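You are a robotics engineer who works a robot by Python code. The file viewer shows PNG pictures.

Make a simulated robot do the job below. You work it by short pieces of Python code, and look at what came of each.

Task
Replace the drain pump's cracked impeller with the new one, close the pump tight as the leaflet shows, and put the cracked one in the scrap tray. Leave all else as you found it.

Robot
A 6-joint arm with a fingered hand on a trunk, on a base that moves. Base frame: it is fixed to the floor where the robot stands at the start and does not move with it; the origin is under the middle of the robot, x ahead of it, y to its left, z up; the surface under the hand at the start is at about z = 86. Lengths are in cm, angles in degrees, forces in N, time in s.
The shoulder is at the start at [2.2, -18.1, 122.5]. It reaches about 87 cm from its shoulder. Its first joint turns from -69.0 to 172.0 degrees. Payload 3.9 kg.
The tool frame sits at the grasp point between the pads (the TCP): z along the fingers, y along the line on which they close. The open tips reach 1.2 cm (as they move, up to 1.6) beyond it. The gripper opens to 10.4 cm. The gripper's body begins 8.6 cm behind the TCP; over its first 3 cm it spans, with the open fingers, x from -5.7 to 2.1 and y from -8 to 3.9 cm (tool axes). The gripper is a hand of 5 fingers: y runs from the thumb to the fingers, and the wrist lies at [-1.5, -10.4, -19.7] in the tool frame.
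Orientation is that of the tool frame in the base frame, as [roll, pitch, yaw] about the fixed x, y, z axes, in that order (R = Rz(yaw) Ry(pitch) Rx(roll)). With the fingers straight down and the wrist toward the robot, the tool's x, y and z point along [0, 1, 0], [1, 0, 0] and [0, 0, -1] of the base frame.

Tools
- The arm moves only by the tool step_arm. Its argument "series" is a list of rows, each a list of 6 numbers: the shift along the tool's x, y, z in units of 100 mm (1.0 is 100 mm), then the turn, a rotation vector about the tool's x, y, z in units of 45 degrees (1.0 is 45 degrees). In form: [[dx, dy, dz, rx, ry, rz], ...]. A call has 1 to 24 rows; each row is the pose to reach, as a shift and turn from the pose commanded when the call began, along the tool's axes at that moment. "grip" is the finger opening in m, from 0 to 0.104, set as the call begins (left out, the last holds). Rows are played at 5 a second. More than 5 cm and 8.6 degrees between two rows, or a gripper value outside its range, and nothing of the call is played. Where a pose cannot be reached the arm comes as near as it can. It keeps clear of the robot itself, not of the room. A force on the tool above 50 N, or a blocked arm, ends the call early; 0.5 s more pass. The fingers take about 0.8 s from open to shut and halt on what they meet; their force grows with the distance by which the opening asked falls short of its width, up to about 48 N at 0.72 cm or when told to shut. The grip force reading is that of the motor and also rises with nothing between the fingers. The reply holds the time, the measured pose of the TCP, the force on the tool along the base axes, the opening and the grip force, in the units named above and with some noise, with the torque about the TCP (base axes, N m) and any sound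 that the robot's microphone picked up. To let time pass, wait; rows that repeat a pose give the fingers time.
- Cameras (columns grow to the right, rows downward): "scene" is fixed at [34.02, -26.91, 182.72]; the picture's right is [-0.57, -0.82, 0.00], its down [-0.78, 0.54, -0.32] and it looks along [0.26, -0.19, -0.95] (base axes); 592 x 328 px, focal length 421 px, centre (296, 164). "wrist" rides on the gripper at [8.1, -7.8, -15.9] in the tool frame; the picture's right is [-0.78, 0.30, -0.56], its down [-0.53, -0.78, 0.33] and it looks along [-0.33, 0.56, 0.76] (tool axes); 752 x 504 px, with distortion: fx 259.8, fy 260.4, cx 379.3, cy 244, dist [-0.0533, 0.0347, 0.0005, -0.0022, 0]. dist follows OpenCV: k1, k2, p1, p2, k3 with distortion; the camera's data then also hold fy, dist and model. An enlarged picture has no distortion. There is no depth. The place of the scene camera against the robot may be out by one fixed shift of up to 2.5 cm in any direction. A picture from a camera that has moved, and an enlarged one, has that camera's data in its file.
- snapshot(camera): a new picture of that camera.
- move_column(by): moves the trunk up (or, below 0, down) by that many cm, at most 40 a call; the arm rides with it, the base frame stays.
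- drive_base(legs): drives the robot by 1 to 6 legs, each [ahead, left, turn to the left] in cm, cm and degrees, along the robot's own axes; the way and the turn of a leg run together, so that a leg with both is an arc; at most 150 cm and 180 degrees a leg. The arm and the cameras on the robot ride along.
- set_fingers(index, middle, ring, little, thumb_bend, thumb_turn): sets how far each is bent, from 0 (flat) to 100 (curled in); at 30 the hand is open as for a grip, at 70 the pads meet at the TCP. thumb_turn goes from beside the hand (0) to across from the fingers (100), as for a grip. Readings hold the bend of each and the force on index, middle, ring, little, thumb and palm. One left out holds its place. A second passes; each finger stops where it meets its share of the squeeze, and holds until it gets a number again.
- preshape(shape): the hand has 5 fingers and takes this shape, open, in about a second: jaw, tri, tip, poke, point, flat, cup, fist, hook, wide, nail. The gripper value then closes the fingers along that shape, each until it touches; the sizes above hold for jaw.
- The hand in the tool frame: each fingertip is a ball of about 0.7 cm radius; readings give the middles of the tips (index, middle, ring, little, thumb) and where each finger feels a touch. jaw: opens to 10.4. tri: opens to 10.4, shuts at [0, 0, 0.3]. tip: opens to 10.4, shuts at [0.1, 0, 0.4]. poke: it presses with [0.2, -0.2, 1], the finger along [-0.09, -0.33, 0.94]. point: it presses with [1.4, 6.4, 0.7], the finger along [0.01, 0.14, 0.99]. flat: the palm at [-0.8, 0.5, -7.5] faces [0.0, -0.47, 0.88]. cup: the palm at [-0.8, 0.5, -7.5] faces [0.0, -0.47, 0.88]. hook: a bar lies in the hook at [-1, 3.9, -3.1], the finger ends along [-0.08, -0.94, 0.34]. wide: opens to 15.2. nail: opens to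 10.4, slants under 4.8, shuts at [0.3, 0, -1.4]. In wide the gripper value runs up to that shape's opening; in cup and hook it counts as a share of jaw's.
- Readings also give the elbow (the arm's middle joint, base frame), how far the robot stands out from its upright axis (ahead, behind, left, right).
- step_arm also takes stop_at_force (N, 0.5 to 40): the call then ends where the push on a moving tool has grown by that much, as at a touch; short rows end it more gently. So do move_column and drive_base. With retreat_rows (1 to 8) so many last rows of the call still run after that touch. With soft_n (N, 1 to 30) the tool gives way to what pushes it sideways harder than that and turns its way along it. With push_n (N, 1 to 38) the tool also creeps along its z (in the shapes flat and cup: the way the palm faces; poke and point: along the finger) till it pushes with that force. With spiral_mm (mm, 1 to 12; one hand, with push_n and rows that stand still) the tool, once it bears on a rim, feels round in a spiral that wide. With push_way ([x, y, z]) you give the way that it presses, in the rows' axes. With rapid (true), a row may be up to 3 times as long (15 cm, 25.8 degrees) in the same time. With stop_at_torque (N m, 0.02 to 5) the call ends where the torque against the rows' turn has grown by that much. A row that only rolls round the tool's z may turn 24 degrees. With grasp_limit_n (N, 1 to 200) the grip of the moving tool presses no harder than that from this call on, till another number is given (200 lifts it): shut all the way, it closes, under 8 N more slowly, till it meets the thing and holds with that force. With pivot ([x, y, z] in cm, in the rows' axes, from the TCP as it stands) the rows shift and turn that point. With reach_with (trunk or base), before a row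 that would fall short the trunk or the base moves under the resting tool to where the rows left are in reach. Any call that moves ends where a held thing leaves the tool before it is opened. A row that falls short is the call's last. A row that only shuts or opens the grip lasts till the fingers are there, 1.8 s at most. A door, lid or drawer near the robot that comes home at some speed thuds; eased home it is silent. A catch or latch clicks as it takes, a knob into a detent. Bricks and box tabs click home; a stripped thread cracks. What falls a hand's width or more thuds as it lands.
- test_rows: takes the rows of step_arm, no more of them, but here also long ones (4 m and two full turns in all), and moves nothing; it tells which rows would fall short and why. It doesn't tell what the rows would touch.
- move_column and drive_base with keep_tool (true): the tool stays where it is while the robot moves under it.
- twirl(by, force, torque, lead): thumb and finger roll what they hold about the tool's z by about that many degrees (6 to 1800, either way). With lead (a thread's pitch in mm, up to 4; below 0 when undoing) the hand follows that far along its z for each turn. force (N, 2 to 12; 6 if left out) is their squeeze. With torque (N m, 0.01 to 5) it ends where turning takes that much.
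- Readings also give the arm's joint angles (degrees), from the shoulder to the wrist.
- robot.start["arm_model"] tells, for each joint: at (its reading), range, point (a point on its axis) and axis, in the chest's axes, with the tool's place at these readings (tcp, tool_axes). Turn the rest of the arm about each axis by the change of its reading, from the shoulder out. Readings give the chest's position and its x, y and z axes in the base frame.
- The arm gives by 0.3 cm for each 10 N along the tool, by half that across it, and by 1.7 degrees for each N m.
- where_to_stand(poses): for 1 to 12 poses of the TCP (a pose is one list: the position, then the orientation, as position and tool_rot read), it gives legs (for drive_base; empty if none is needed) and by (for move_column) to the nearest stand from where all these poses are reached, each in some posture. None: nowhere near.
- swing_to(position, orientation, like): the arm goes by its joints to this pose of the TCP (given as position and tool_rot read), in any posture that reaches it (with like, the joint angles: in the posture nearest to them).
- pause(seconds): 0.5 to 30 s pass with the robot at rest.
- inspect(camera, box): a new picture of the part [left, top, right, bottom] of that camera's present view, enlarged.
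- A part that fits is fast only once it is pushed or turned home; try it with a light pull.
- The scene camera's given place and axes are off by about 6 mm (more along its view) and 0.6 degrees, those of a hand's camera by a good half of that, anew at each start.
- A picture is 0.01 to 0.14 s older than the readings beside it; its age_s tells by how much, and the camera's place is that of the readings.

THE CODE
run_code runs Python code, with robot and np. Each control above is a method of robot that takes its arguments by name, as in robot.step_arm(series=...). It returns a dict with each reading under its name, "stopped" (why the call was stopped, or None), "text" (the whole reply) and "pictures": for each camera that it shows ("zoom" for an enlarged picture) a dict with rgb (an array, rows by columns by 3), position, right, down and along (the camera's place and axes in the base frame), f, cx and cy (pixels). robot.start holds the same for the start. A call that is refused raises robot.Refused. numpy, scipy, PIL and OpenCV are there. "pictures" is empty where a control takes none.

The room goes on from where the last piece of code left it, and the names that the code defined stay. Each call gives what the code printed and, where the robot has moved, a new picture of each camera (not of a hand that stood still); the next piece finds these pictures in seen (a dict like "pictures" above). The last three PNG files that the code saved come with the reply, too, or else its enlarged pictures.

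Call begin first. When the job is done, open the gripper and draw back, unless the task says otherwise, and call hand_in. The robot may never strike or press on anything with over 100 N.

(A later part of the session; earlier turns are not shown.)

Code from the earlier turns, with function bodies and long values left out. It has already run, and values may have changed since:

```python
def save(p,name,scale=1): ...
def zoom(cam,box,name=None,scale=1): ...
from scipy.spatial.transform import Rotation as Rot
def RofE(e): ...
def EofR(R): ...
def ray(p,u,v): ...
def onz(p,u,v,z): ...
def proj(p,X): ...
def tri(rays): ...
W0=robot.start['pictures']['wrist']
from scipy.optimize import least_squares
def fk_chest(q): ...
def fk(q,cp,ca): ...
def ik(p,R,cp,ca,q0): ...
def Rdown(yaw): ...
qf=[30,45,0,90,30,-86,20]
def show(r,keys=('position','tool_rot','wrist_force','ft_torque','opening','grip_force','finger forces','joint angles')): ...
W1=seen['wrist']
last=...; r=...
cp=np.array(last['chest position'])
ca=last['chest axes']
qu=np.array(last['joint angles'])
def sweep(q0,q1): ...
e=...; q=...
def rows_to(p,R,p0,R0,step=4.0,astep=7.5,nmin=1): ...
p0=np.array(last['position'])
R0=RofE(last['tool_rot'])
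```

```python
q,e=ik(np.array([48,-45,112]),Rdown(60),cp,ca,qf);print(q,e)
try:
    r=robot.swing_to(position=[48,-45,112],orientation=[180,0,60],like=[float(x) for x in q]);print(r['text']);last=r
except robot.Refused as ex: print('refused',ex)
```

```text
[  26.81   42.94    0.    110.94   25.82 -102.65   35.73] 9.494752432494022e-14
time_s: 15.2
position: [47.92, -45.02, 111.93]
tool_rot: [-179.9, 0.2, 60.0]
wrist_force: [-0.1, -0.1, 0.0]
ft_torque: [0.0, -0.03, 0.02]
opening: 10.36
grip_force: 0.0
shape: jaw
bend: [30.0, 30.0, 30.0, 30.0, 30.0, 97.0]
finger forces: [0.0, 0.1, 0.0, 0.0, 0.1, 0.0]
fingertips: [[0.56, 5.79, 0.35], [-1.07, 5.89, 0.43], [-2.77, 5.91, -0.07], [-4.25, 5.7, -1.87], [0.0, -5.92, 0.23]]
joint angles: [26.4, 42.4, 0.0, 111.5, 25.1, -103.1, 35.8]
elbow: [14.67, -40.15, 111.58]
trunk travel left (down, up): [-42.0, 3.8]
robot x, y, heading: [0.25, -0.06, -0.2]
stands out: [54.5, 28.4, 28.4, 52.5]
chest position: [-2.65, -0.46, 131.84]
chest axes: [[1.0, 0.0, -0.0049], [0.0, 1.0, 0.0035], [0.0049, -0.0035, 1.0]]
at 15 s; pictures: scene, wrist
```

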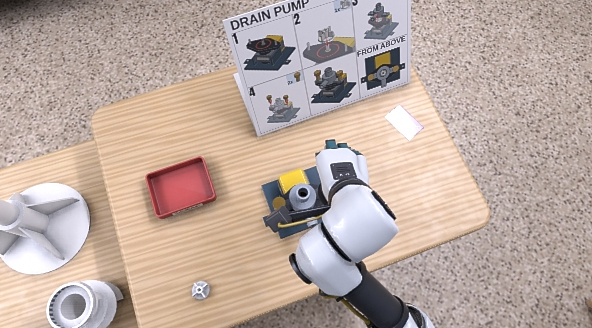

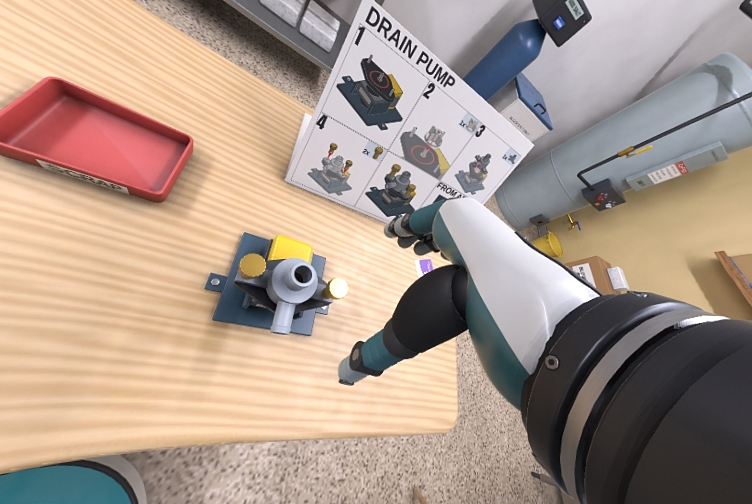

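```python
def cur():
    return np.array(last['position'],float),RofE(last['tool_rot'])
def step(series,**kw):
    global last
    r=robot.step_arm(series=series,**kw);last=r
    return r
def goto(p,R=None,step_cm=3.5,astep=7.0,nmin=1,fix=True,**kw):
    p=np.array(p,float)
    p0,R0=cur()
    if R is None: R=R0
    elif np.isscalar(R): R=Rdown(R)
    rows=rows_to(p,R,p0,R0,step_cm,astep,nmin)
    while len(rows)>24:
        r=step(rows[:20],**kw)
        if r['stopped']: print('STOP',r['stopped']);return r
        p0,R0=cur();rows=rows_to(p,R,p0,R0,step_cm,astep,1)
    r=step(rows,**kw)
    if r['stopped']: print('STOP',r['stopped']);return r
    p0,R0=cur()
    if np.linalg.norm(p0-p)>0.5: print('off by',p0-p, r['text'][:300])
    return r
def state():
    global last
    last=robot.pause(seconds=0.5);return last
def zoomat(X,half=5.0,cam='wrist',name=None,scale=1):
    # zoom around a world point, half = half width in cm
    p=robot.snapshot(camera=cam)['pictures'][cam]
    c=proj(p,X);d=(np.array(X)-p['position'])@p['along']
    H,W=p['rgb'].shape[:2]
    hw=max(p['f']*half/d,W/12/1.3);hh=hw*H/W
    cx=np.clip(c[0],hw,W-hw);cy=np.clip(c[1],hh,H-hh)
    z=zoom(cam,[cx-hw,cy-hh,cx+hw,cy+hh],name,scale)
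    z=dict(z);z['tool']=cur()
    return z
V={}
PC=np.array([53,-43.5,93.])
V['a']=zoomat(PC,11,name='a.png',scale=1.5)
print({k:v for k,v in V['a'].items() if k!='rgb'})
goto([48,-52,106],90);show(last)
V['b']=zoomat(PC,11,name='b.png',scale=1.5)
goto([55,-50,107],120);show(last)
V['c']=zoomat(PC,11,name='c.png',scale=1.5)
```

```text
{'position': array([ 45.4 , -34.  , 127.82]), 'right': array([-0.13, -0.82,  0.56]), 'down': array([-0.94, -0.07, -0.33]), 'along': array([ 0.31, -0.57, -0.76]), 'f': 1152.8, 'cx': 804.2, 'cy': 85.4, 'age_s': 0.028, 'tool': (array([ 47.92, -45.02, 111.93]), array([[ 0.5 ,  0.87, -0.  ],
       [ 0.87, -0.5 , -0.  ],
       [-0.  , -0.  , -1.  ]]))}
t 16.6 stopped: None {'position': [48.03, -51.87, 106.21], 'tool_rot': [179.5, -0.2, 90.0], 'wrist_force': [0.0, -0.2, -0.2], 'ft_torque': [0.01, 0.02, 0.03], 'opening': 10.36, 'grip_force': 0.0, 'finger forces': [0.1, 0.0, 0.0, 0.1, 0.0, 0.0], 'joint angles': [12.8, 64.1, 0.0, 98.0, 61.0, -68.8, 7.7]}
t 18.5 stopped: None {'position': [55.12, -50.04, 106.73], 'tool_rot': [-179.7, -0.3, 120.1], 'wrist_force': [0.4, -0.9, -0.1], 'ft_torque': [-0.02, 0.04, -0.02], 'opening': 10.36, 'grip_force': 0.1, 'finger forces': [0.0, 0.0, 0.1, 0.1, 0.0, 0.1], 'joint angles': [47.2, 42.3, 0.0, 66.5, 57.5, -91.2, -40.9]}
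at 19 s; pictures: scene, wrist, a.png, b.png, c.png
```

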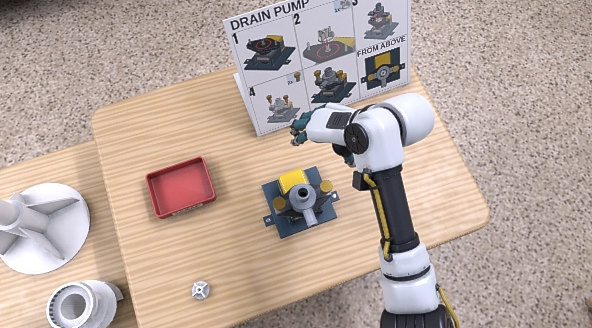

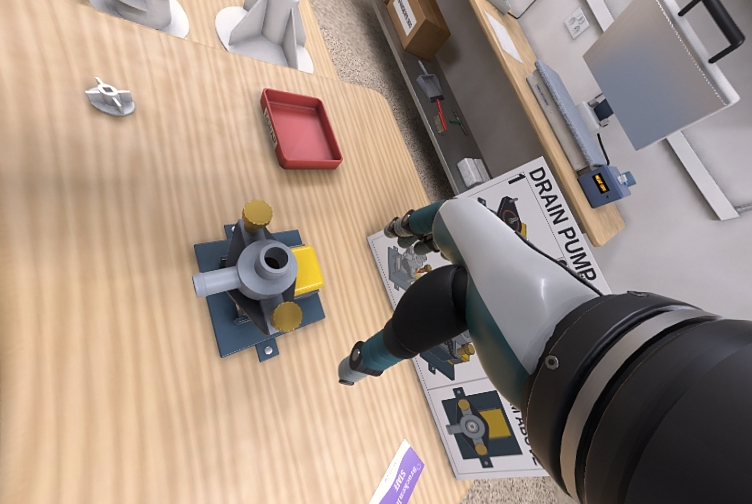

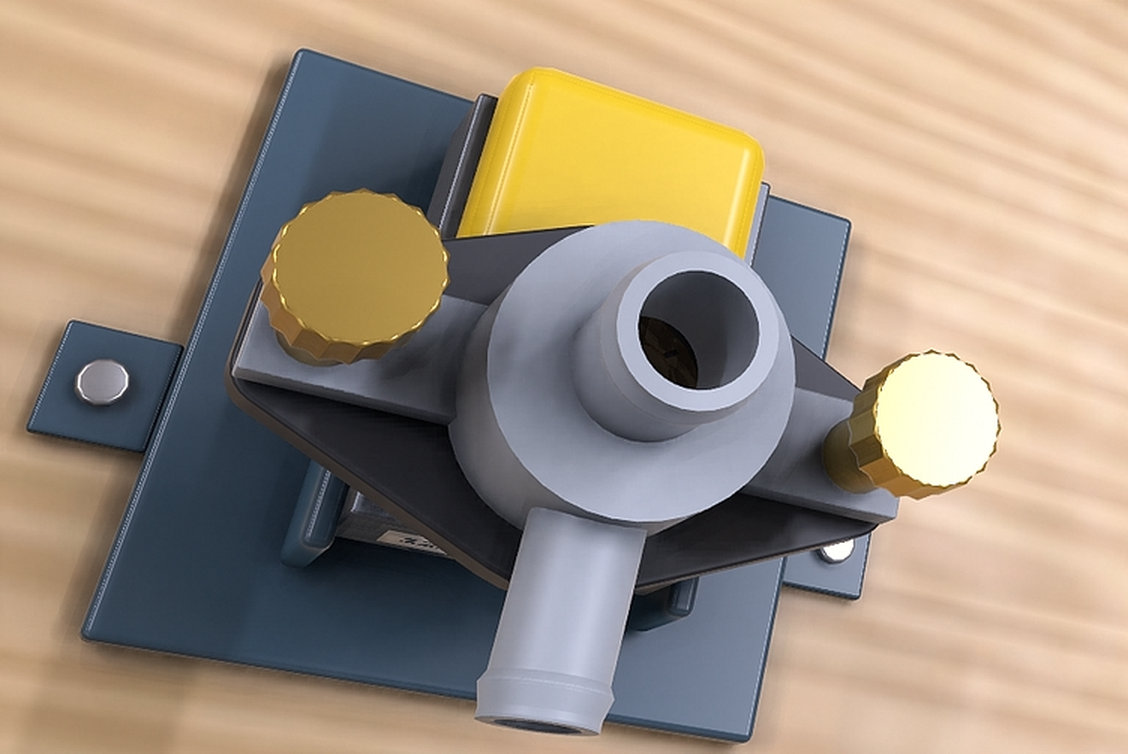

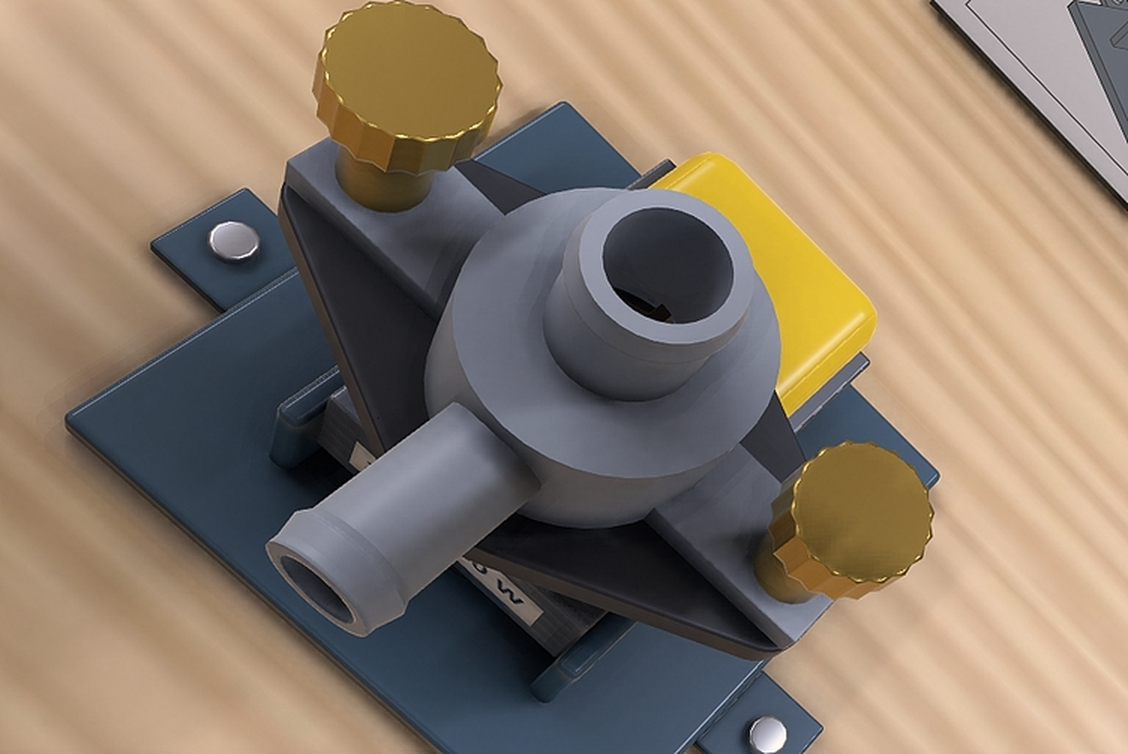

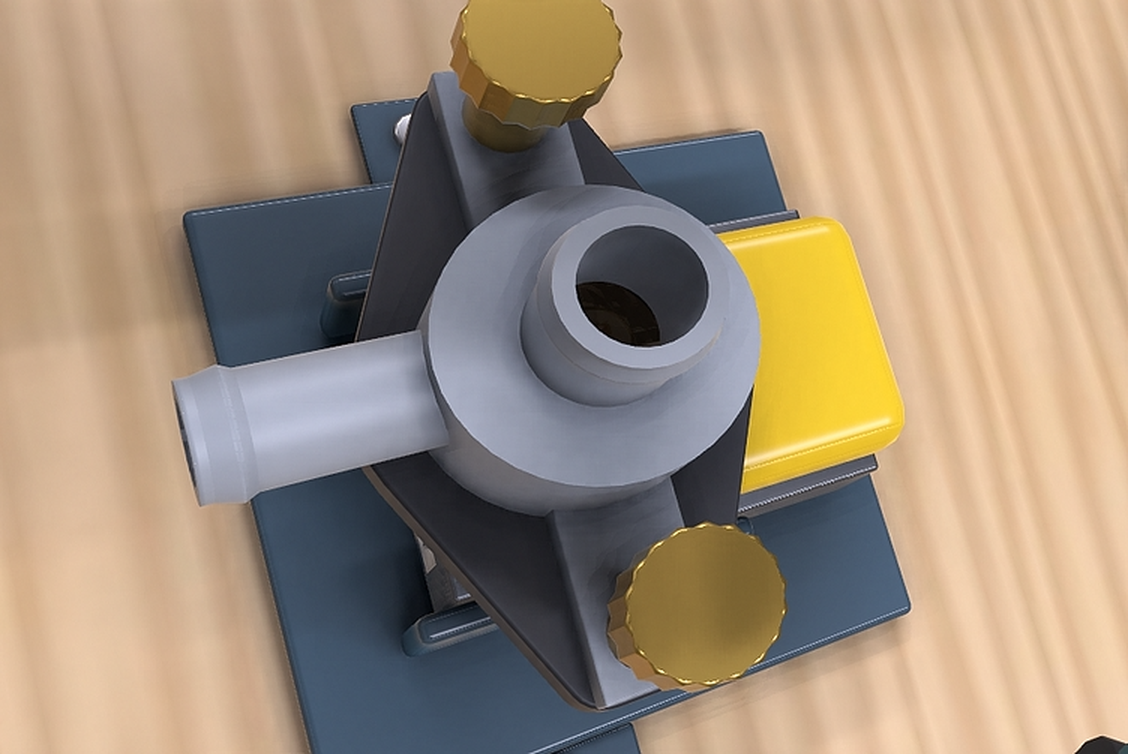

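```python
goto([50,-50,108],80)
goto([44,-43,107],20);show(last)
V['d']=zoomat(PC+[0,0,1],12,name='a.png',scale=1.5)
goto([50,-38,108],10);show(last)
V['e']=zoomat(PC+[0,0,1],12,name='b.png',scale=1.5)
goto([52,-44,106],70);show(last)
V['f']=zoomat(PC+[0,0,1],12,name='c.png',scale=1.5)
```

```text
off by [ 0.47 -0.57  0.08] time_s: 23.1
position: [44.47, -43.57, 107.08]
tool_rot: [-180.0, -0.3, 24.3]
wrist_force: [0.3, -0.2, 0.5]
ft_torque: [0.0, -0.01, -0.01]
opening: 10.36
grip_force: 0.1
shape: jaw
bend: [30.0, 30.0, 30.0, 30.0, 30.0, 97.0]
finger forces: [0.0, 0.0, 0.0, 0.0, 0.1, 0.1]
fingertips: [[0.56, 5.79, 0.35
t 23.1 stopped: None {'position': [44.47, -43.57, 107.08], 'tool_rot': [-180.0, -0.3, 24.3], 'wrist_force': [0.3, -0.2, 0.5], 'ft_torque': [0.0, -0.01, -0.01], 'opening': 10.36, 'grip_force': 0.1, 'finger forces': [0.0, 0.0, 0.0, 0.0, 0.1, 0.1], 'joint angles': [24.4, 25.5, 0.0, 109.7, -8.6, -115.1, 53.8]}
t 24.2 stopped: None {'position': [50.23, -38.16, 107.79], 'tool_rot': [-179.9, 0.3, 10.0], 'wrist_force': [-0.4, 0.2, 0.0], 'ft_torque': [0.0, 0.01, 0.03], 'opening': 10.36, 'grip_force': 0.0, 'finger forces': [0.0, 0.0, 0.0, 0.1, 0.1, 0.0], 'joint angles': [38.6, 8.0, 0.0, 90.2, -32.8, -114.8, 57.5]}
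t 26.4 stopped: None {'position': [52.03, -43.99, 106.15], 'tool_rot': [179.9, 0.1, 70.0], 'wrist_force': [-0.1, 0.3, 0.0], 'ft_torque': [0.01, -0.02, 0.0], 'opening': 10.36, 'grip_force': 0.0, 'finger forces': [0.1, 0.0, 0.0, 0.0, 0.0, 0.0], 'joint angles': [26.4, 35.1, 0.0, 101.8, 22.5, -91.8, 22.5]}
at 26 s; pictures: scene, wrist, a.png, b.png, c.png
```

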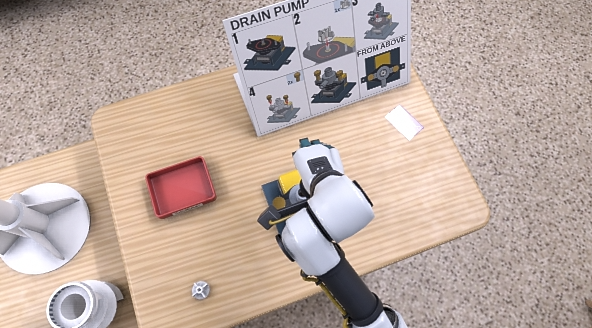

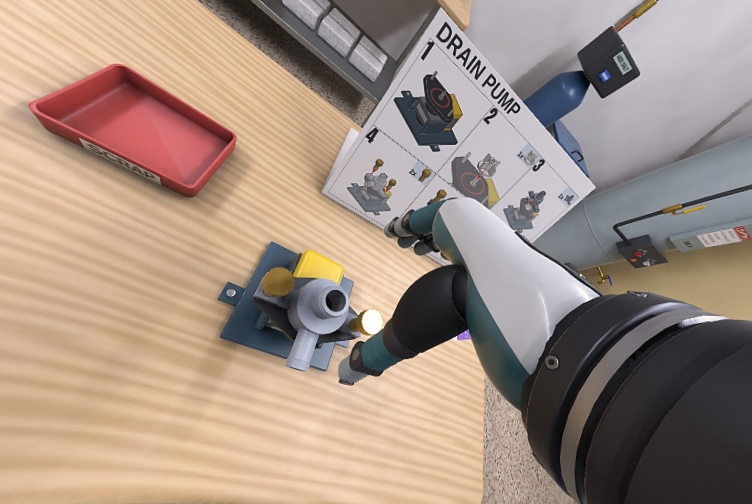

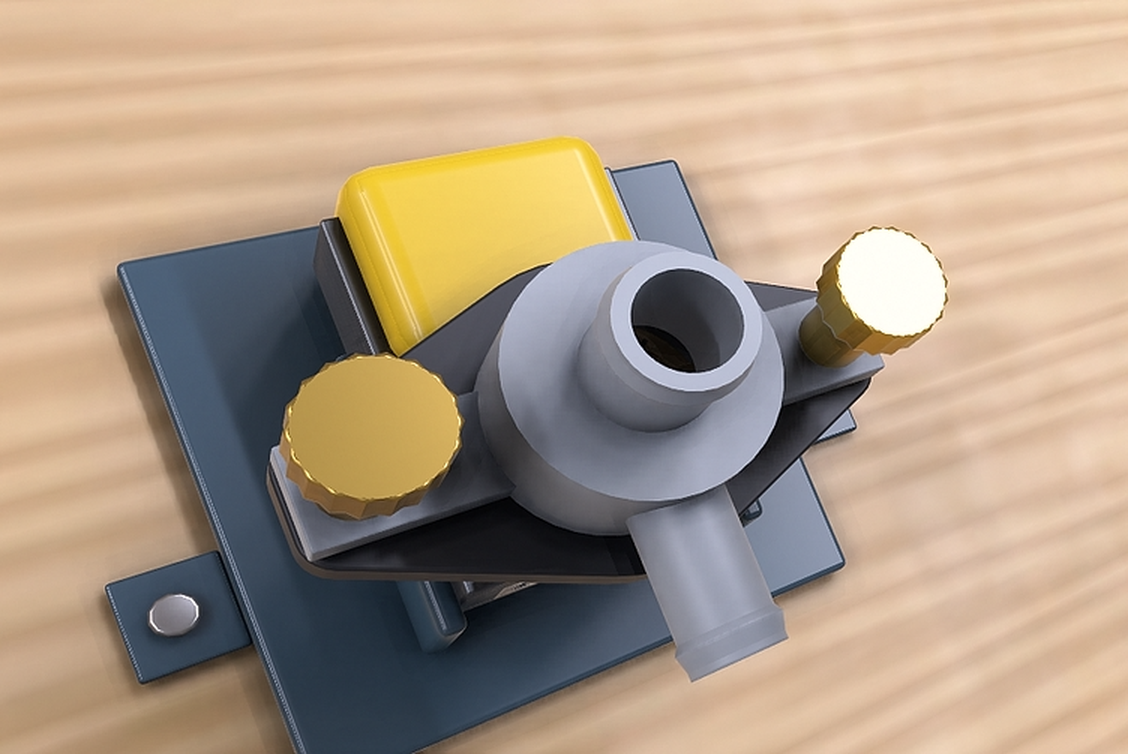

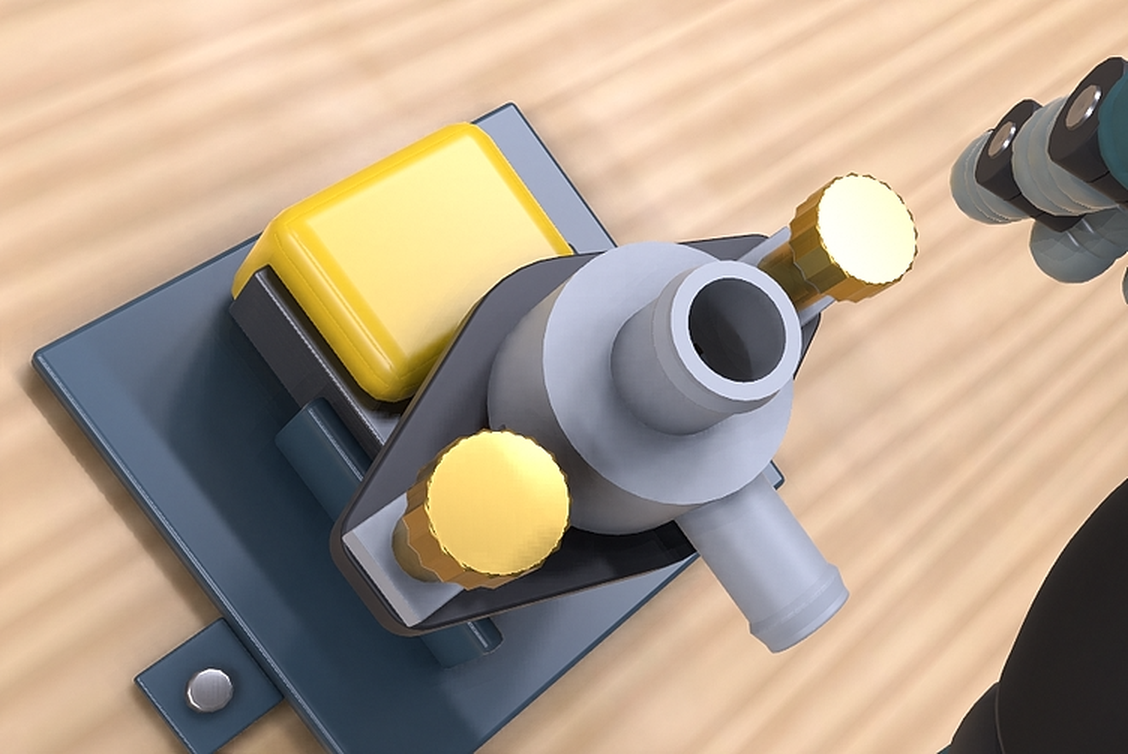

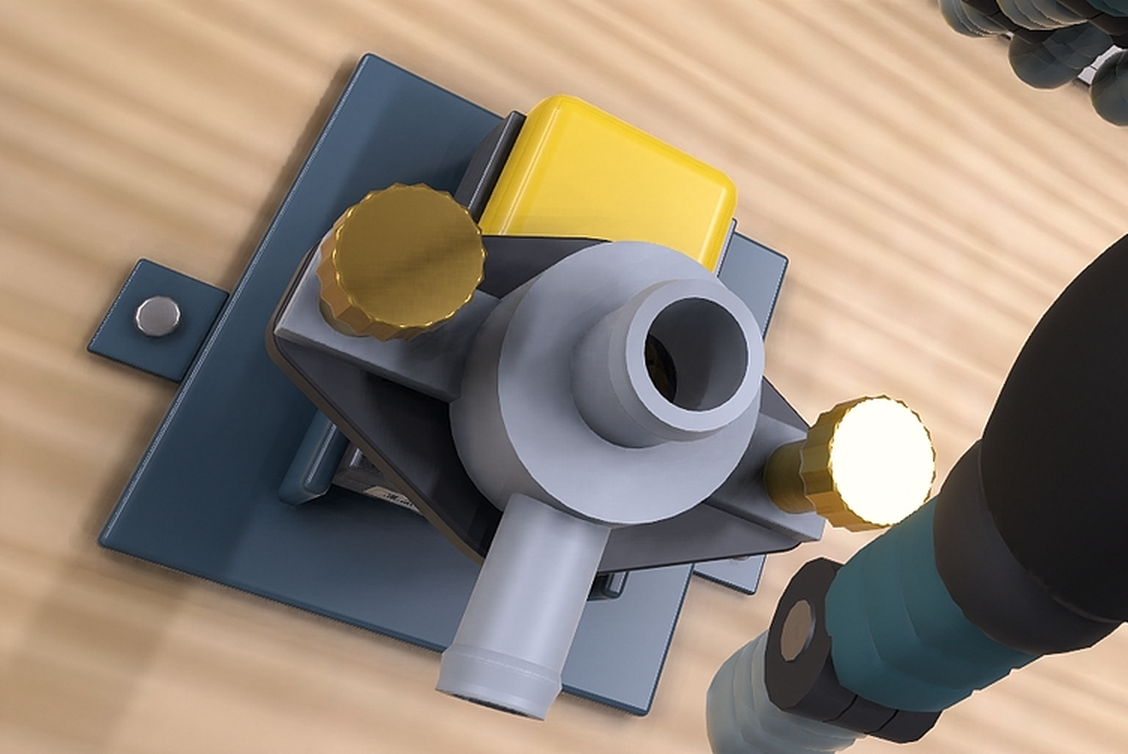

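```python
obs={
'a':dict(nL=(361,266),nR=(937,419),inl=(700,330),bL=(103,381),BL=(300,49),BR=(851,220),FL=(82,637),FR=(750,739),tB=(70,321),tF=(27,430)),
'b':dict(nL=(411,71),nR=(868,512),inl=(668,265),bL=(234,240),BL=(564,101),BR=(941,476),FL=(65,419),tB=(246,188),tF=(151,244)),
'c':dict(nR=(707,604),inl=(642,286),BL=(760,130),FL=(184,213),BR=(911,608),tF=(351,105)),
'd':dict(nL=(376,427),nR=(893,281),inl=(687,320),bL=(175,614),BL=(118,265),BR=(675,159),FR=(845,563),tB=(106,585),tF=(140,681)),
'e':dict(nL=(498,503),nR=(867,229),inl=(736,329),bL=(211,690),BL=(33,354),BR=(513,101),tB=(135,679)),
'f':dict(nL=(409,256),nR=(883,461),inl=(696,354),bL=(158,315),BL=(366,53),BR=(788,259),FL=(98,542),FR=(648,713),tB=(142,259),tF=(87,348)),
}
CAL=np.zeros(6)
def corr(p,cal=None):
    cal=CAL if cal is None else cal
    q=dict(p)
    C=np.array([p['right'],p['down'],p['along']]).T
    U,_,Vt=np.linalg.svd(C);C=U@Vt
    q['position']=np.array(p['position'])+C@cal[:3]
    C2=C@Rot.from_rotvec(cal[3:],degrees=True).as_matrix()
    q['right'],q['down'],q['along']=C2.T
    return q
def px(u,v,s=1.5): return (u+0.5)/s-0.5,(v+0.5)/s-0.5
names=sorted({n for o in obs.values() for n in o})
X0={}
for n in names:
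    X0[n],e=tri([ray(V[k],*px(*o[n])) for k,o in obs.items() if n in o]);print(n,X0[n],e)
def res(x):
    out=[]
    for k,o in obs.items():
        p=corr(V[k],x[:6])
        for n,uv in o.items():
            i=names.index(n);out+=list(proj(p,x[6+3*i:9+3*i])-px(*uv))
    return np.r_[out,x[:3]/0.3,x[3:6]/0.35]
s=least_squares(res,np.r_[np.zeros(6),np.concatenate([X0[n] for n in names])])
print(s.x[:6],np.sqrt(np.mean(s.fun**2)))
cov=np.linalg.inv(s.jac.T@s.jac);print(np.sqrt(np.diag(cov))[:9])
for i,n in enumerate(names):print(n,s.x[6+3*i:9+3*i])
for k,p in V.items():
    t,R=p['tool'];print(k,R.T@(p['position']-t),R.T@p['along'])
i=0
for k,o in obs.items():
    m=len(o)*2;print(k,s.fun[i:i+m].reshape(-1,2).mean(0),s.fun[i:i+m].reshape(-1,2).std(0));i+=m
```

```text
BL [ 61.79 -39.22  87.48] [0.046, 0.253, 0.276, 0.285, 0.324, 0.195]
BR [ 58.29 -52.05  87.69] [0.013, 0.276, 0.286, 0.287, 0.308, 0.223]
FL [ 49.57 -35.91  87.03] [0.236, 0.17, 0.229, 0.078]
FR [ 45.98 -48.22  88.92] [0.123, 0.196, 0.307]
bL [ 54.24 -35.94  87.4 ] [0.072, 0.265, 0.234, 0.306, 0.287]
inl [ 52.24 -43.56 100.32] [0.032, 0.237, 0.251, 0.261, 0.302, 0.21]
nL [ 53.51 -38.73  98.83] [0.075, 0.238, 0.232, 0.281, 0.248]
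nR [ 50.93 -48.38  99.02] [0.047, 0.306, 0.259, 0.27, 0.322, 0.224]
tB [ 55.57 -35.34  87.03] [0.082, 0.264, 0.222, 0.312, 0.268]
tF [ 53.51 -34.8   87.05] [0.174, 0.2, 0.256, 0.299, 0.168]
[-0.33  0.33 -1.27  0.73  0.58  0.12] 1.5992675744910632
[0.17 0.11 0.22 0.09 0.07 0.07 0.03 0.02 0.29]
BL [ 62.11 -38.8   87.18]
BR [ 58.56 -52.14  87.32]
FL [ 49.31 -35.39  86.8 ]
FR [ 45.82 -48.55  87.6 ]
bL [ 54.36 -35.43  87.07]
inl [ 52.2  -43.31 100.01]
nL [ 53.57 -38.22  98.62]
nR [ 50.84 -48.4   98.68]
tB [ 55.72 -34.81  86.72]
tF [ 53.5  -34.21  86.65]
a [  8.23  -7.72 -15.91] [-0.33  0.55  0.76]
b [  7.98  -7.67 -15.77] [-0.33  0.56  0.76]
c [  8.17  -7.77 -15.79] [-0.34  0.56  0.76]
d [  8.21  -7.75 -15.89] [-0.33  0.55  0.76]
e [  8.18  -7.88 -15.85] [-0.33  0.56  0.76]
f [  8.07  -7.67 -15.84] [-0.33  0.56  0.76]
a [1.77 0.04] [0.71 0.94]
b [-1.45 -0.62] [0.82 0.76]
c [2.17 0.04] [1.38 1.17]
d [-0.04  0.65] [1.34 0.85]
e [-0.4  -1.79] [0.43 0.72]
f [-1.84  1.39] [0.76 0.88]
at 26 s; pictures: none, as the robot has not moved
```

```python
A=[]
for i in range(6):
    r=robot.snapshot(camera='wrist');p=r['pictures']['wrist']
    A.append(np.r_[p['position'],p['along']*57.3,p['right']*57.3]);
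print(np.array(A)); print(r['text'])
for i in range(5):
    r=state();print(r['position'],r['tool_rot'],r['joint angles'],r['chest position'])
keys=list(obs)
def res2(x,pr=1.0):
    out=[];nv=len(keys)
    P=x[7+6*nv:].reshape(-1,3)
    for j,k in enumerate(keys):
        p=corr(corr(V[k],x[7+6*j:13+6*j]),x[:6]);
        for n,uv in obs[k].items():
            out+=list((proj(p,P[names.index(n)])-px(*uv))/0.8)
    pv=x[7:7+6*nv].reshape(-1,6)/[.06,.06,.06,.15,.15,.15]
    z=lambda n:P[names.index(n)][2]
    return np.r_[out,x[:3]/[.3,.3,.5],x[3:6]/0.35,x[6]/0.01,pv.ravel(),[(z(n)-z('BL'))/0.03 for n in('BR','FL','FR')],(z('nL')-z('nR'))/0.03,(z('tB')-z('tF'))/.03]
s=least_squares(res2,np.r_[np.zeros(7+6*len(keys)),np.concatenate([X0[n] for n in names])])
print(s.x[:7],np.sqrt(np.mean(s.fun**2)))
cov=np.linalg.inv(s.jac.T@s.jac);print(np.sqrt(np.diag(cov))[:6])
print(s.x[7:7+36].reshape(-1,6))
for i,n in enumerate(names):print(n,s.x[43+3*i:46+3*i],np.sqrt(np.diag(cov))[43+3*i:46+3*i])
```

```text
[[ 47.57 -33.75 121.96  23.49 -29.01 -43.48   0.73 -47.48  32.07]
 [ 47.57 -33.75 121.96  23.49 -29.01 -43.48   0.73 -47.48  32.07]
 [ 47.57 -33.75 121.96  23.49 -29.01 -43.48   0.73 -47.48  32.07]
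 [ 47.57 -33.75 121.96  23.49 -29.01 -43.48   0.73 -47.48  32.07]
 [ 47.57 -33.75 121.96  23.49 -29.01 -43.48   0.73 -47.48  32.07]
 [ 47.57 -33.75 121.96  23.49 -29.01 -43.48   0.73 -47.48  32.07]]
taken
[52.03, -43.94, 106.18] [179.9, 0.2, 70.2] [26.4, 35.2, 0.0, 101.8, 22.7, -91.7, 22.5] [-2.82, -0.4, 131.87]
[52.02, -43.96, 106.18] [179.8, 0.0, 70.1] [26.4, 35.2, 0.0, 101.8, 22.6, -91.8, 22.5] [-2.82, -0.4, 131.87]
[52.03, -43.96, 106.18] [179.8, 0.0, 70.1] [26.4, 35.2, 0.0, 101.8, 22.6, -91.7, 22.6] [-2.82, -0.4, 131.87]
[52.02, -43.96, 106.17] [179.8, 0.0, 70.1] [26.4, 35.2, 0.0, 101.8, 22.6, -91.7, 22.6] [-2.82, -0.4, 131.87]
[52.02, -43.96, 106.17] [179.8, 0.0, 70.1] [26.4, 35.2, 0.0, 101.8, 22.6, -91.7, 22.6] [-2.82, -0.4, 131.87]
[-0.23  0.1  -0.61  0.04 -0.18 -0.03 -0.  ] 0.488039333125417
[0.22 0.15 0.31 0.2  0.15 0.23]
[[ 0.02  0.01  0.05  0.07  0.1  -0.01]
 [-0.08  0.    0.03 -0.03 -0.02  0.12]
 [ 0.07  0.   -0.03 -0.03 -0.03  0.02]
 [ 0.01  0.01 -0.01  0.02 -0.01 -0.12]
 [ 0.01 -0.04 -0.01  0.08 -0.03 -0.04]
 [-0.04  0.02 -0.03 -0.11 -0.05  0.02]]
BL [ 62.16 -38.79  86.33] [0.1  0.08 0.5 ]
BR [ 58.61 -52.21  86.34] [0.1  0.12 0.5 ]
FL [ 49.25 -35.35  86.32] [0.1  0.1  0.49]
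FR [ 45.73 -48.8   86.33] [0.12 0.12 0.5 ]
bL [ 54.33 -35.4   86.44] [0.08 0.09 0.49]
inl [ 52.24 -43.34  99.67] [0.06 0.06 0.41]
nL [ 53.57 -38.3   98.27] [0.07 0.07 0.41]
nR [ 50.9  -48.38  98.26] [0.08 0.08 0.42]
tB [ 55.71 -34.76  86.02] [0.09 0.09 0.5 ]
tF [ 53.47 -34.17  86.02] [0.09 0.1  0.5 ]
at 29 s; pictures: scene, wrist
```

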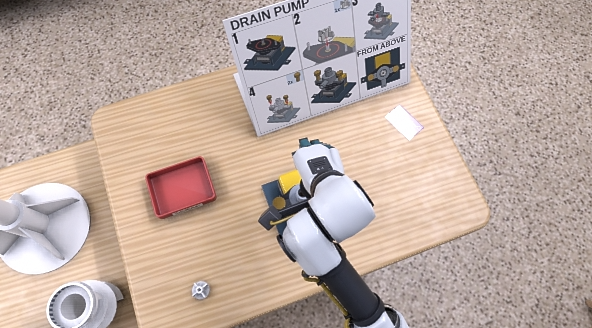

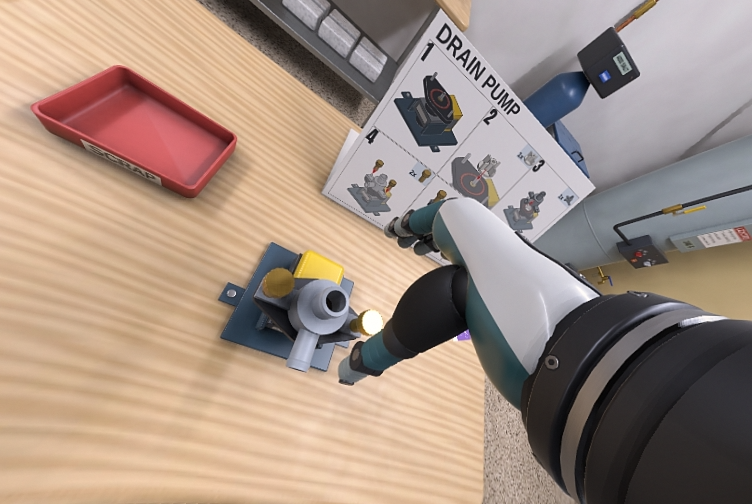

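```python
CAL=s.x[:6].copy()
PT={n:s.x[43+3*i:46+3*i].copy() for i,n in enumerate(names)}
YAW=75.2
goto([50.9,-48.4,106],YAW)
last=robot.preshape(shape='tip');print(last['text'])
for g in (0.05,0.028,0.0):
    r=step([[0]*6]*3,grip=g);print(g,r['opening'],r['fingertips'],r['bend'])
    state()
    t,R=cur()
    V['tip%g'%g]=zoomat(t,6,name='t%g.png'%g,scale=1.5)
```

```text
time_s: 30.7
position: [50.9, -48.33, 106.17]
tool_rot: [-180.0, 0.2, 75.0]
wrist_force: [-0.7, 0.1, -0.4]
ft_torque: [-0.01, 0.0, 0.0]
opening: 10.32
grip_force: 0.1
shape: tip
bend: [30.0, 92.0, 94.0, 93.0, 30.0, 97.0]
finger forces: [0.0, 0.1, 0.0, 0.1, 0.1, 0.0]
fingertips: [[0.02, 5.8, 0.26], [-1.0, -0.26, -4.69], [-2.46, -0.66, -5.41], [-3.6, -0.88, -5.71], [0.0, -5.92, 0.23]]
joint angles: [22.8, 46.1, 0.0, 99.3, 35.7, -84.2, 19.6]
elbow: [12.7, -42.08, 111.92]
trunk travel left (down, up): [-42.0, 3.8]
robot x, y, heading: [0.25, -0.06, -0.2]
stands out: [57.5, 28.4, 28.4, 55.0]
chest position: [-2.77, -0.5, 131.87]
chest axes: [[1.0, 0.0, -0.0049], [0.0, 1.0, 0.0037], [0.0049, -0.0037, 1.0]]
0.05 4.89 [[0.14, 3.21, 0.44], [-0.96, -0.45, -4.61], [-2.54, -0.67, -5.53], [-3.61, -0.75, -6.15], [-0.01, -3.34, 0.33]] [50.0, 93.0, 95.0, 96.0, 51.0, 100.0]
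0.028 2.85 [[0.0, 1.99, 0.43], [-0.96, -0.45, -4.61], [-2.54, -0.67, -5.53], [-3.62, -0.83, -6.16], [0.0, -2.23, 0.3]] [59.0, 93.0, 95.0, 96.0, 59.0, 100.0]
0.0 0.0 [[0.82, -2.57, -1.28], [-0.89, 0.05, -5.24], [-2.45, -0.73, -5.99], [-3.61, -0.76, -6.59], [-0.45, 1.47, -0.79]] [81.0, 95.0, 98.0, 99.0, 82.0, 100.0]
at 37 s; pictures: scene, wrist, t0.05.png, t0.028.png, t0.png
```

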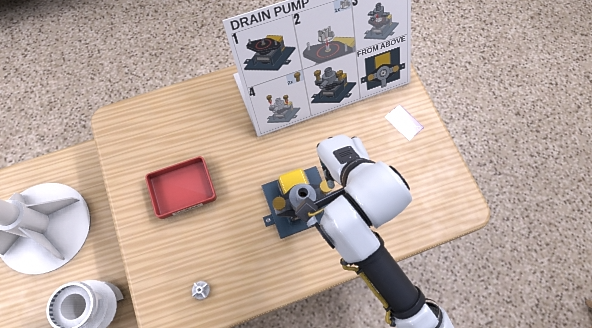

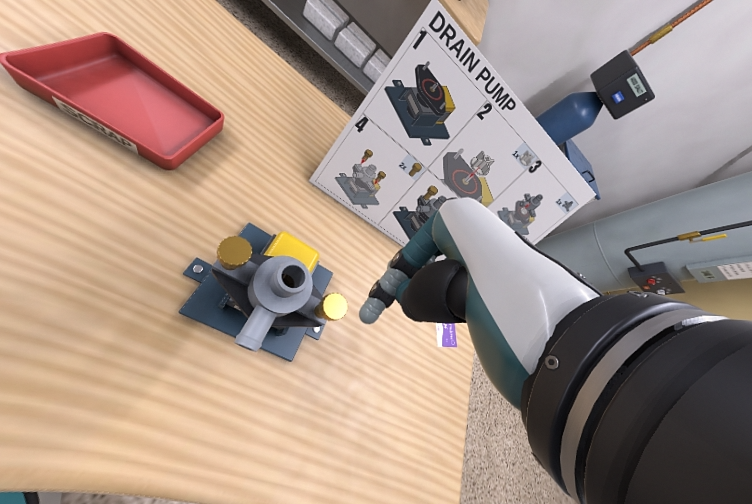

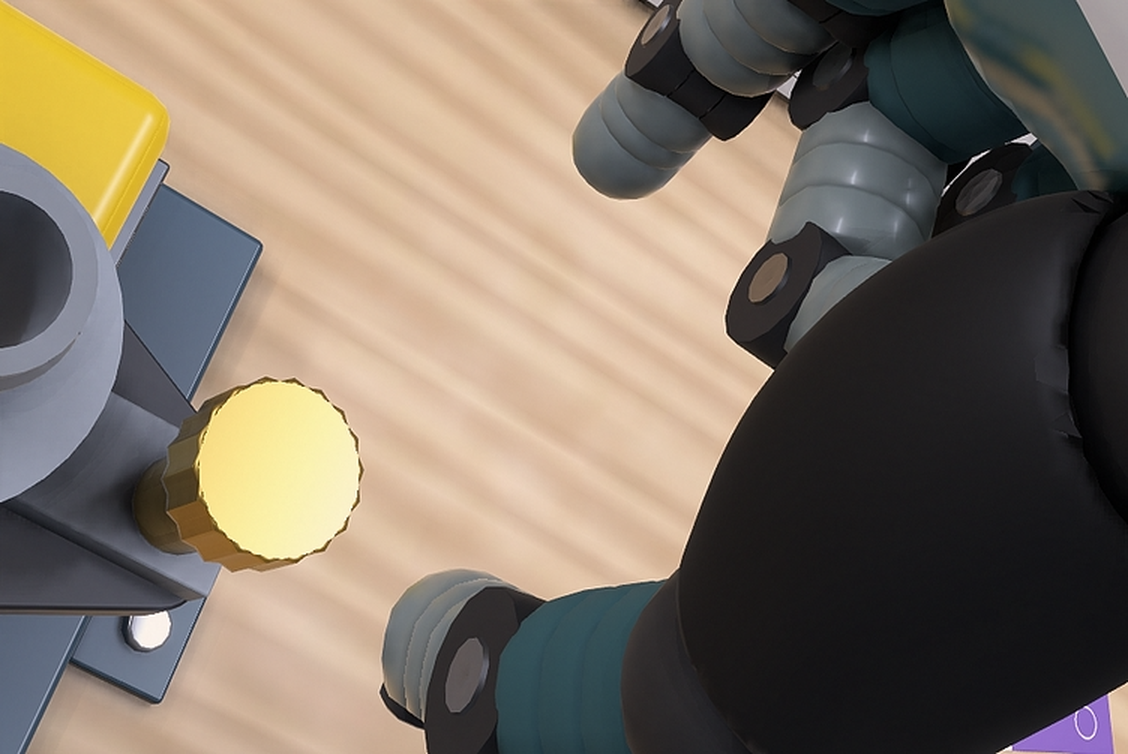

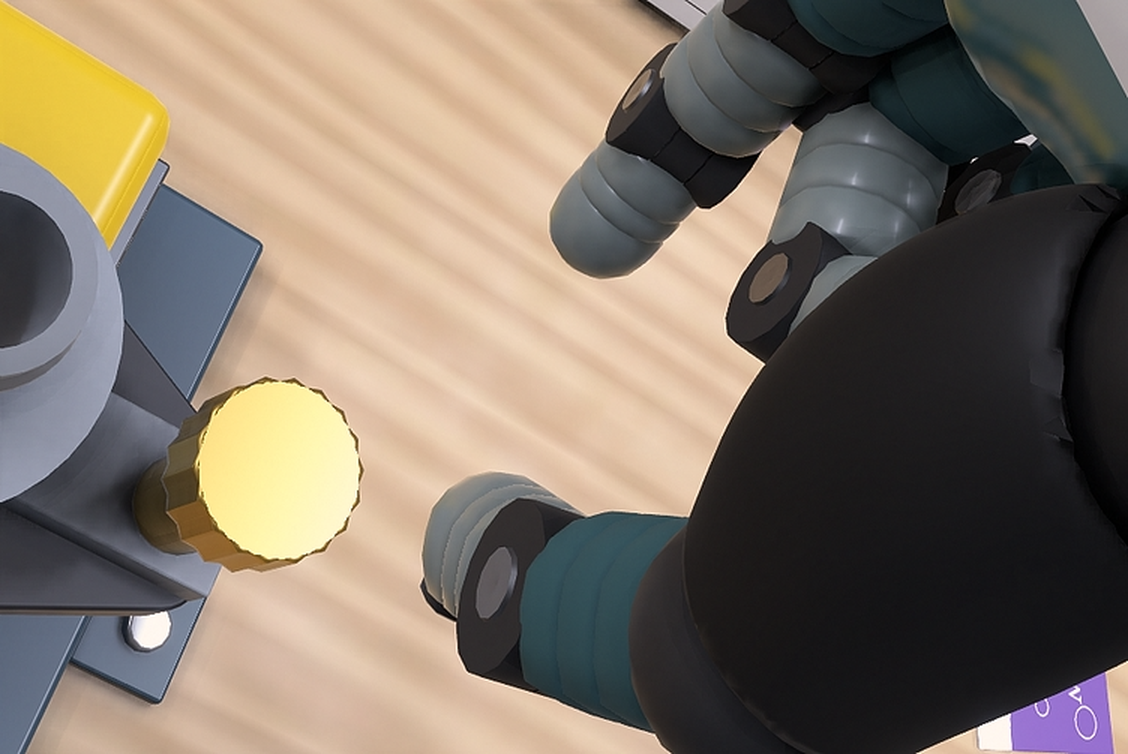

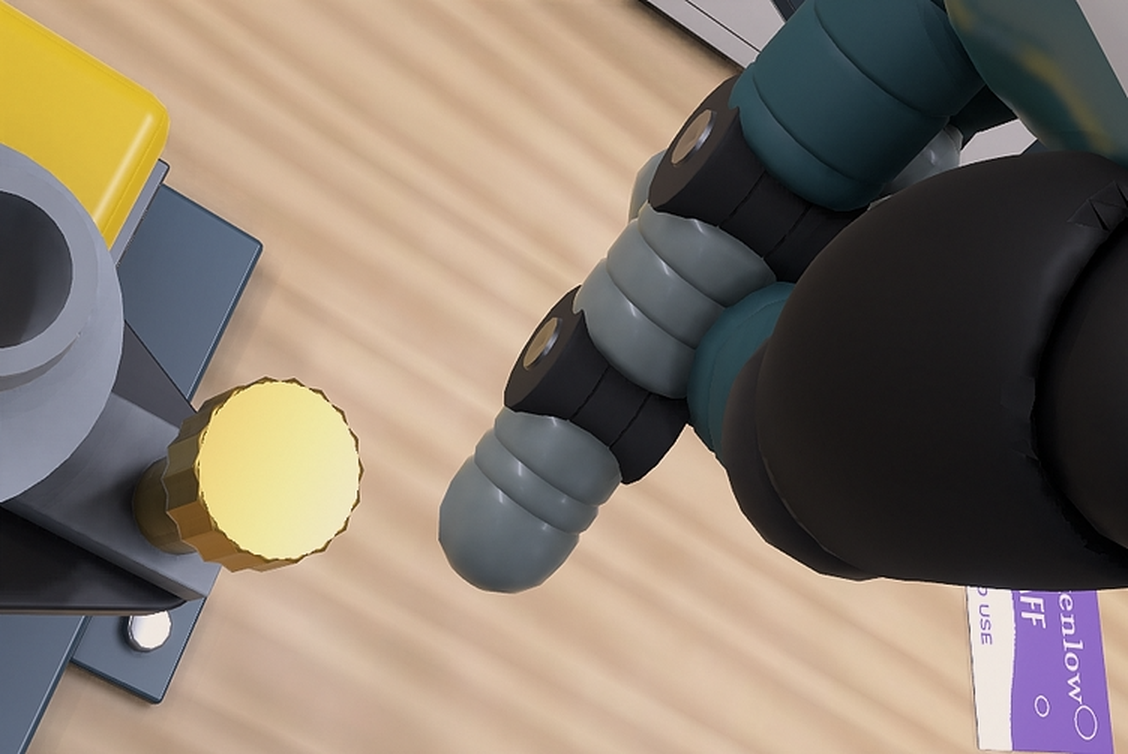

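```python
r=step([[0]*6]*4,grip=0.05);print(r['opening'],r['fingertips'])
tipobs=[('tip0.05',[0.14,3.21,0.44],(626,146)),('tip0.028',[0,1.99,0.43],(605,223)),('tip0',[0.82,-2.57,-1.28],(505,527))]
for k,tp,uv in tipobs:
    t,R=V[k]['tool']
    print(proj(V[k],t+R@tp)*1.5+.25,proj(corr(V[k]),t+R@tp)*1.5+.25,uv, V[k]['f']*1.5*0.7/((t+R@tp-V[k]['position'])@V[k]['along']))
p=corr(V['tip0.05']);print(proj(p,PT['nR'])*1.5)
# nut radius
print([np.linalg.norm(onz(p,*px(u,v),98.26)-onz(p,*px(280,469),98.26)) for u,v in ((364,470),(283,377),(198,470),(278,563))])
```

```text
5.01 [[-0.01, 3.24, 0.36], [-0.79, -0.4, -4.69], [-2.46, -0.75, -5.56], [-3.63, -0.77, -6.19], [0.04, -3.26, 0.28]]
[616.09 142.27] [639.28 132.77] (626, 146) 58.58522776951404
[595.92 233.34] [620.19 220.87] (605, 223) 60.41360128097567
[488.36 553.08] [520.95 525.72] (505, 527) 75.59161540743806
[288.29 467.54]
[np.float64(1.362522749388866), np.float64(1.3394584163542376), np.float64(1.2583853085247068), np.float64(1.315266172253567)]
at 39 s; pictures: scene, wrist
```

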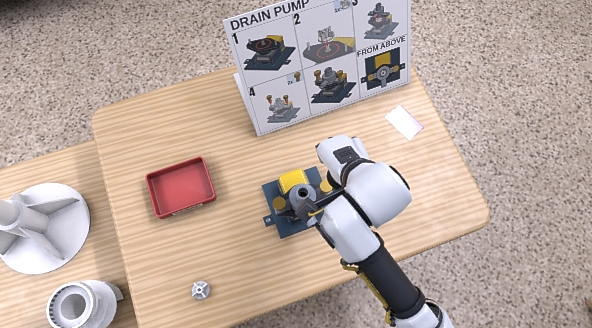

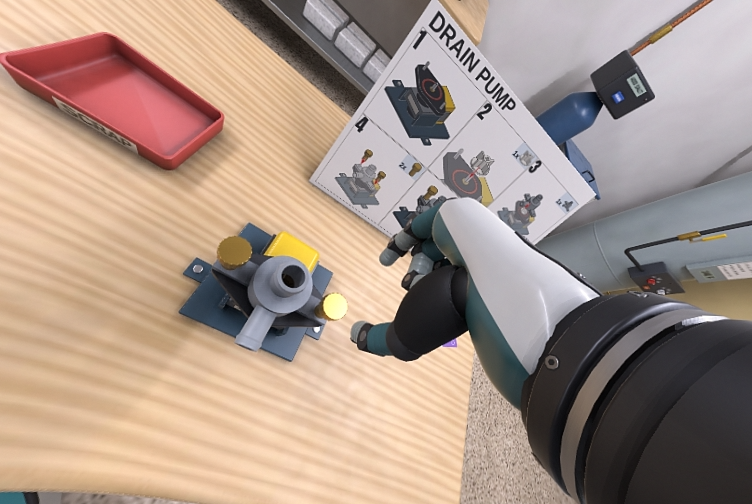

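```python
R=Rdown(YAW)
tgt=PT['nR']-R@np.array([0,3.24,0]);tgt[2]=100.6
goto(tgt,YAW);state();show(last)
r=step([[0,0,0.01*i,0,0,0] for i in range(1,23)],stop_at_force=1.5)
print(r['text'])
r=state();print(r['text'])
t,R=cur();V['touch']=zoomat(t+R@[0,2,1],5,name='a.png',scale=1.5)
```

```text
t 40.3 stopped: None {'position': [47.69, -47.51, 100.74], 'tool_rot': [179.9, -0.3, 75.5], 'wrist_force': [-0.3, 0.3, -0.6], 'ft_torque': [-0.02, 0.01, 0.0], 'opening': 5.0, 'grip_force': 0.0, 'finger forces': [0.0, 0.1, 0.0, 0.0, 0.0, 0.1], 'joint angles': [8.5, 51.0, 0.0, 104.8, 37.4, -73.8, 26.4]}
time_s: 42.8
position: [47.61, -47.49, 99.83]
tool_rot: [179.9, -0.3, 75.5]
wrist_force: [0.0, -0.1, 0.3]
ft_torque: [-0.01, 0.01, 0.01]
opening: 5.0
grip_force: 0.0
shape: tip
bend: [51.0, 93.0, 95.0, 96.0, 51.0, 100.0]
finger forces: [0.0, 0.0, 0.0, 0.0, 0.0, 0.1]
fingertips: [[-0.01, 3.24, 0.36], [-0.79, -0.4, -4.69], [-2.46, -0.75, -5.56], [-3.63, -0.77, -6.19], [0.04, -3.26, 0.28]]
joint angles: [7.9, 50.0, 0.0, 104.2, 36.5, -72.9, 25.9]
elbow: [6.95, -43.29, 111.42]
joints allow a turn about the tool's z of: [100.0, -100.0]
trunk travel left (down, up): [-42.2, 3.6]
robot x, y, heading: [0.25, -0.06, -0.2]
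stands out: [53.1, 28.4, 28.4, 54.1]
chest position: [-2.87, -0.48, 131.9]
chest axes: [[1.0, 0.0, -0.0046], [0.0, 1.0, 0.0038], [0.0046, -0.0038, 1.0]]
stopped in row 10: the force on the tool changed by as much as was asked; the commanded pose now lies on the row's line, as far along as the tool got
time_s: 43.3
position: [47.61, -47.49, 99.84]
tool_rot: [179.9, -0.3, 75.5]
wrist_force: [0.4, -0.4, 0.0]
mean force: [-0.05, 0.38, -0.17]
ft_torque: [0.04, 0.01, 0.02]
opening: 5.0
grip_force: 0.0
shape: tip
bend: [51.0, 93.0, 95.0, 96.0, 51.0, 100.0]
finger forces: [0.0, 0.0, 0.0, 0.0, 0.1, 0.0]
fingertips: [[-0.01, 3.24, 0.36], [-0.79, -0.4, -4.69], [-2.46, -0.75, -5.56], [-3.63, -0.77, -6.19], [0.04, -3.26, 0.28]]
joint angles: [7.9, 50.0, 0.0, 104.2, 36.5, -72.9, 25.9]
elbow: [6.95, -43.29, 111.42]
trunk travel left (down, up): [-42.2, 3.6]
robot x, y, heading: [0.25, -0.06, -0.2]
stands out: [53.1, 28.4, 28.4, 54.1]
chest position: [-2.88, -0.47, 131.9]
chest axes: [[1.0, 0.0, -0.0045], [0.0, 1.0, 0.0038], [0.0045, -0.0038, 1.0]]
at 43 s; pictures: scene, wrist, a.png
```

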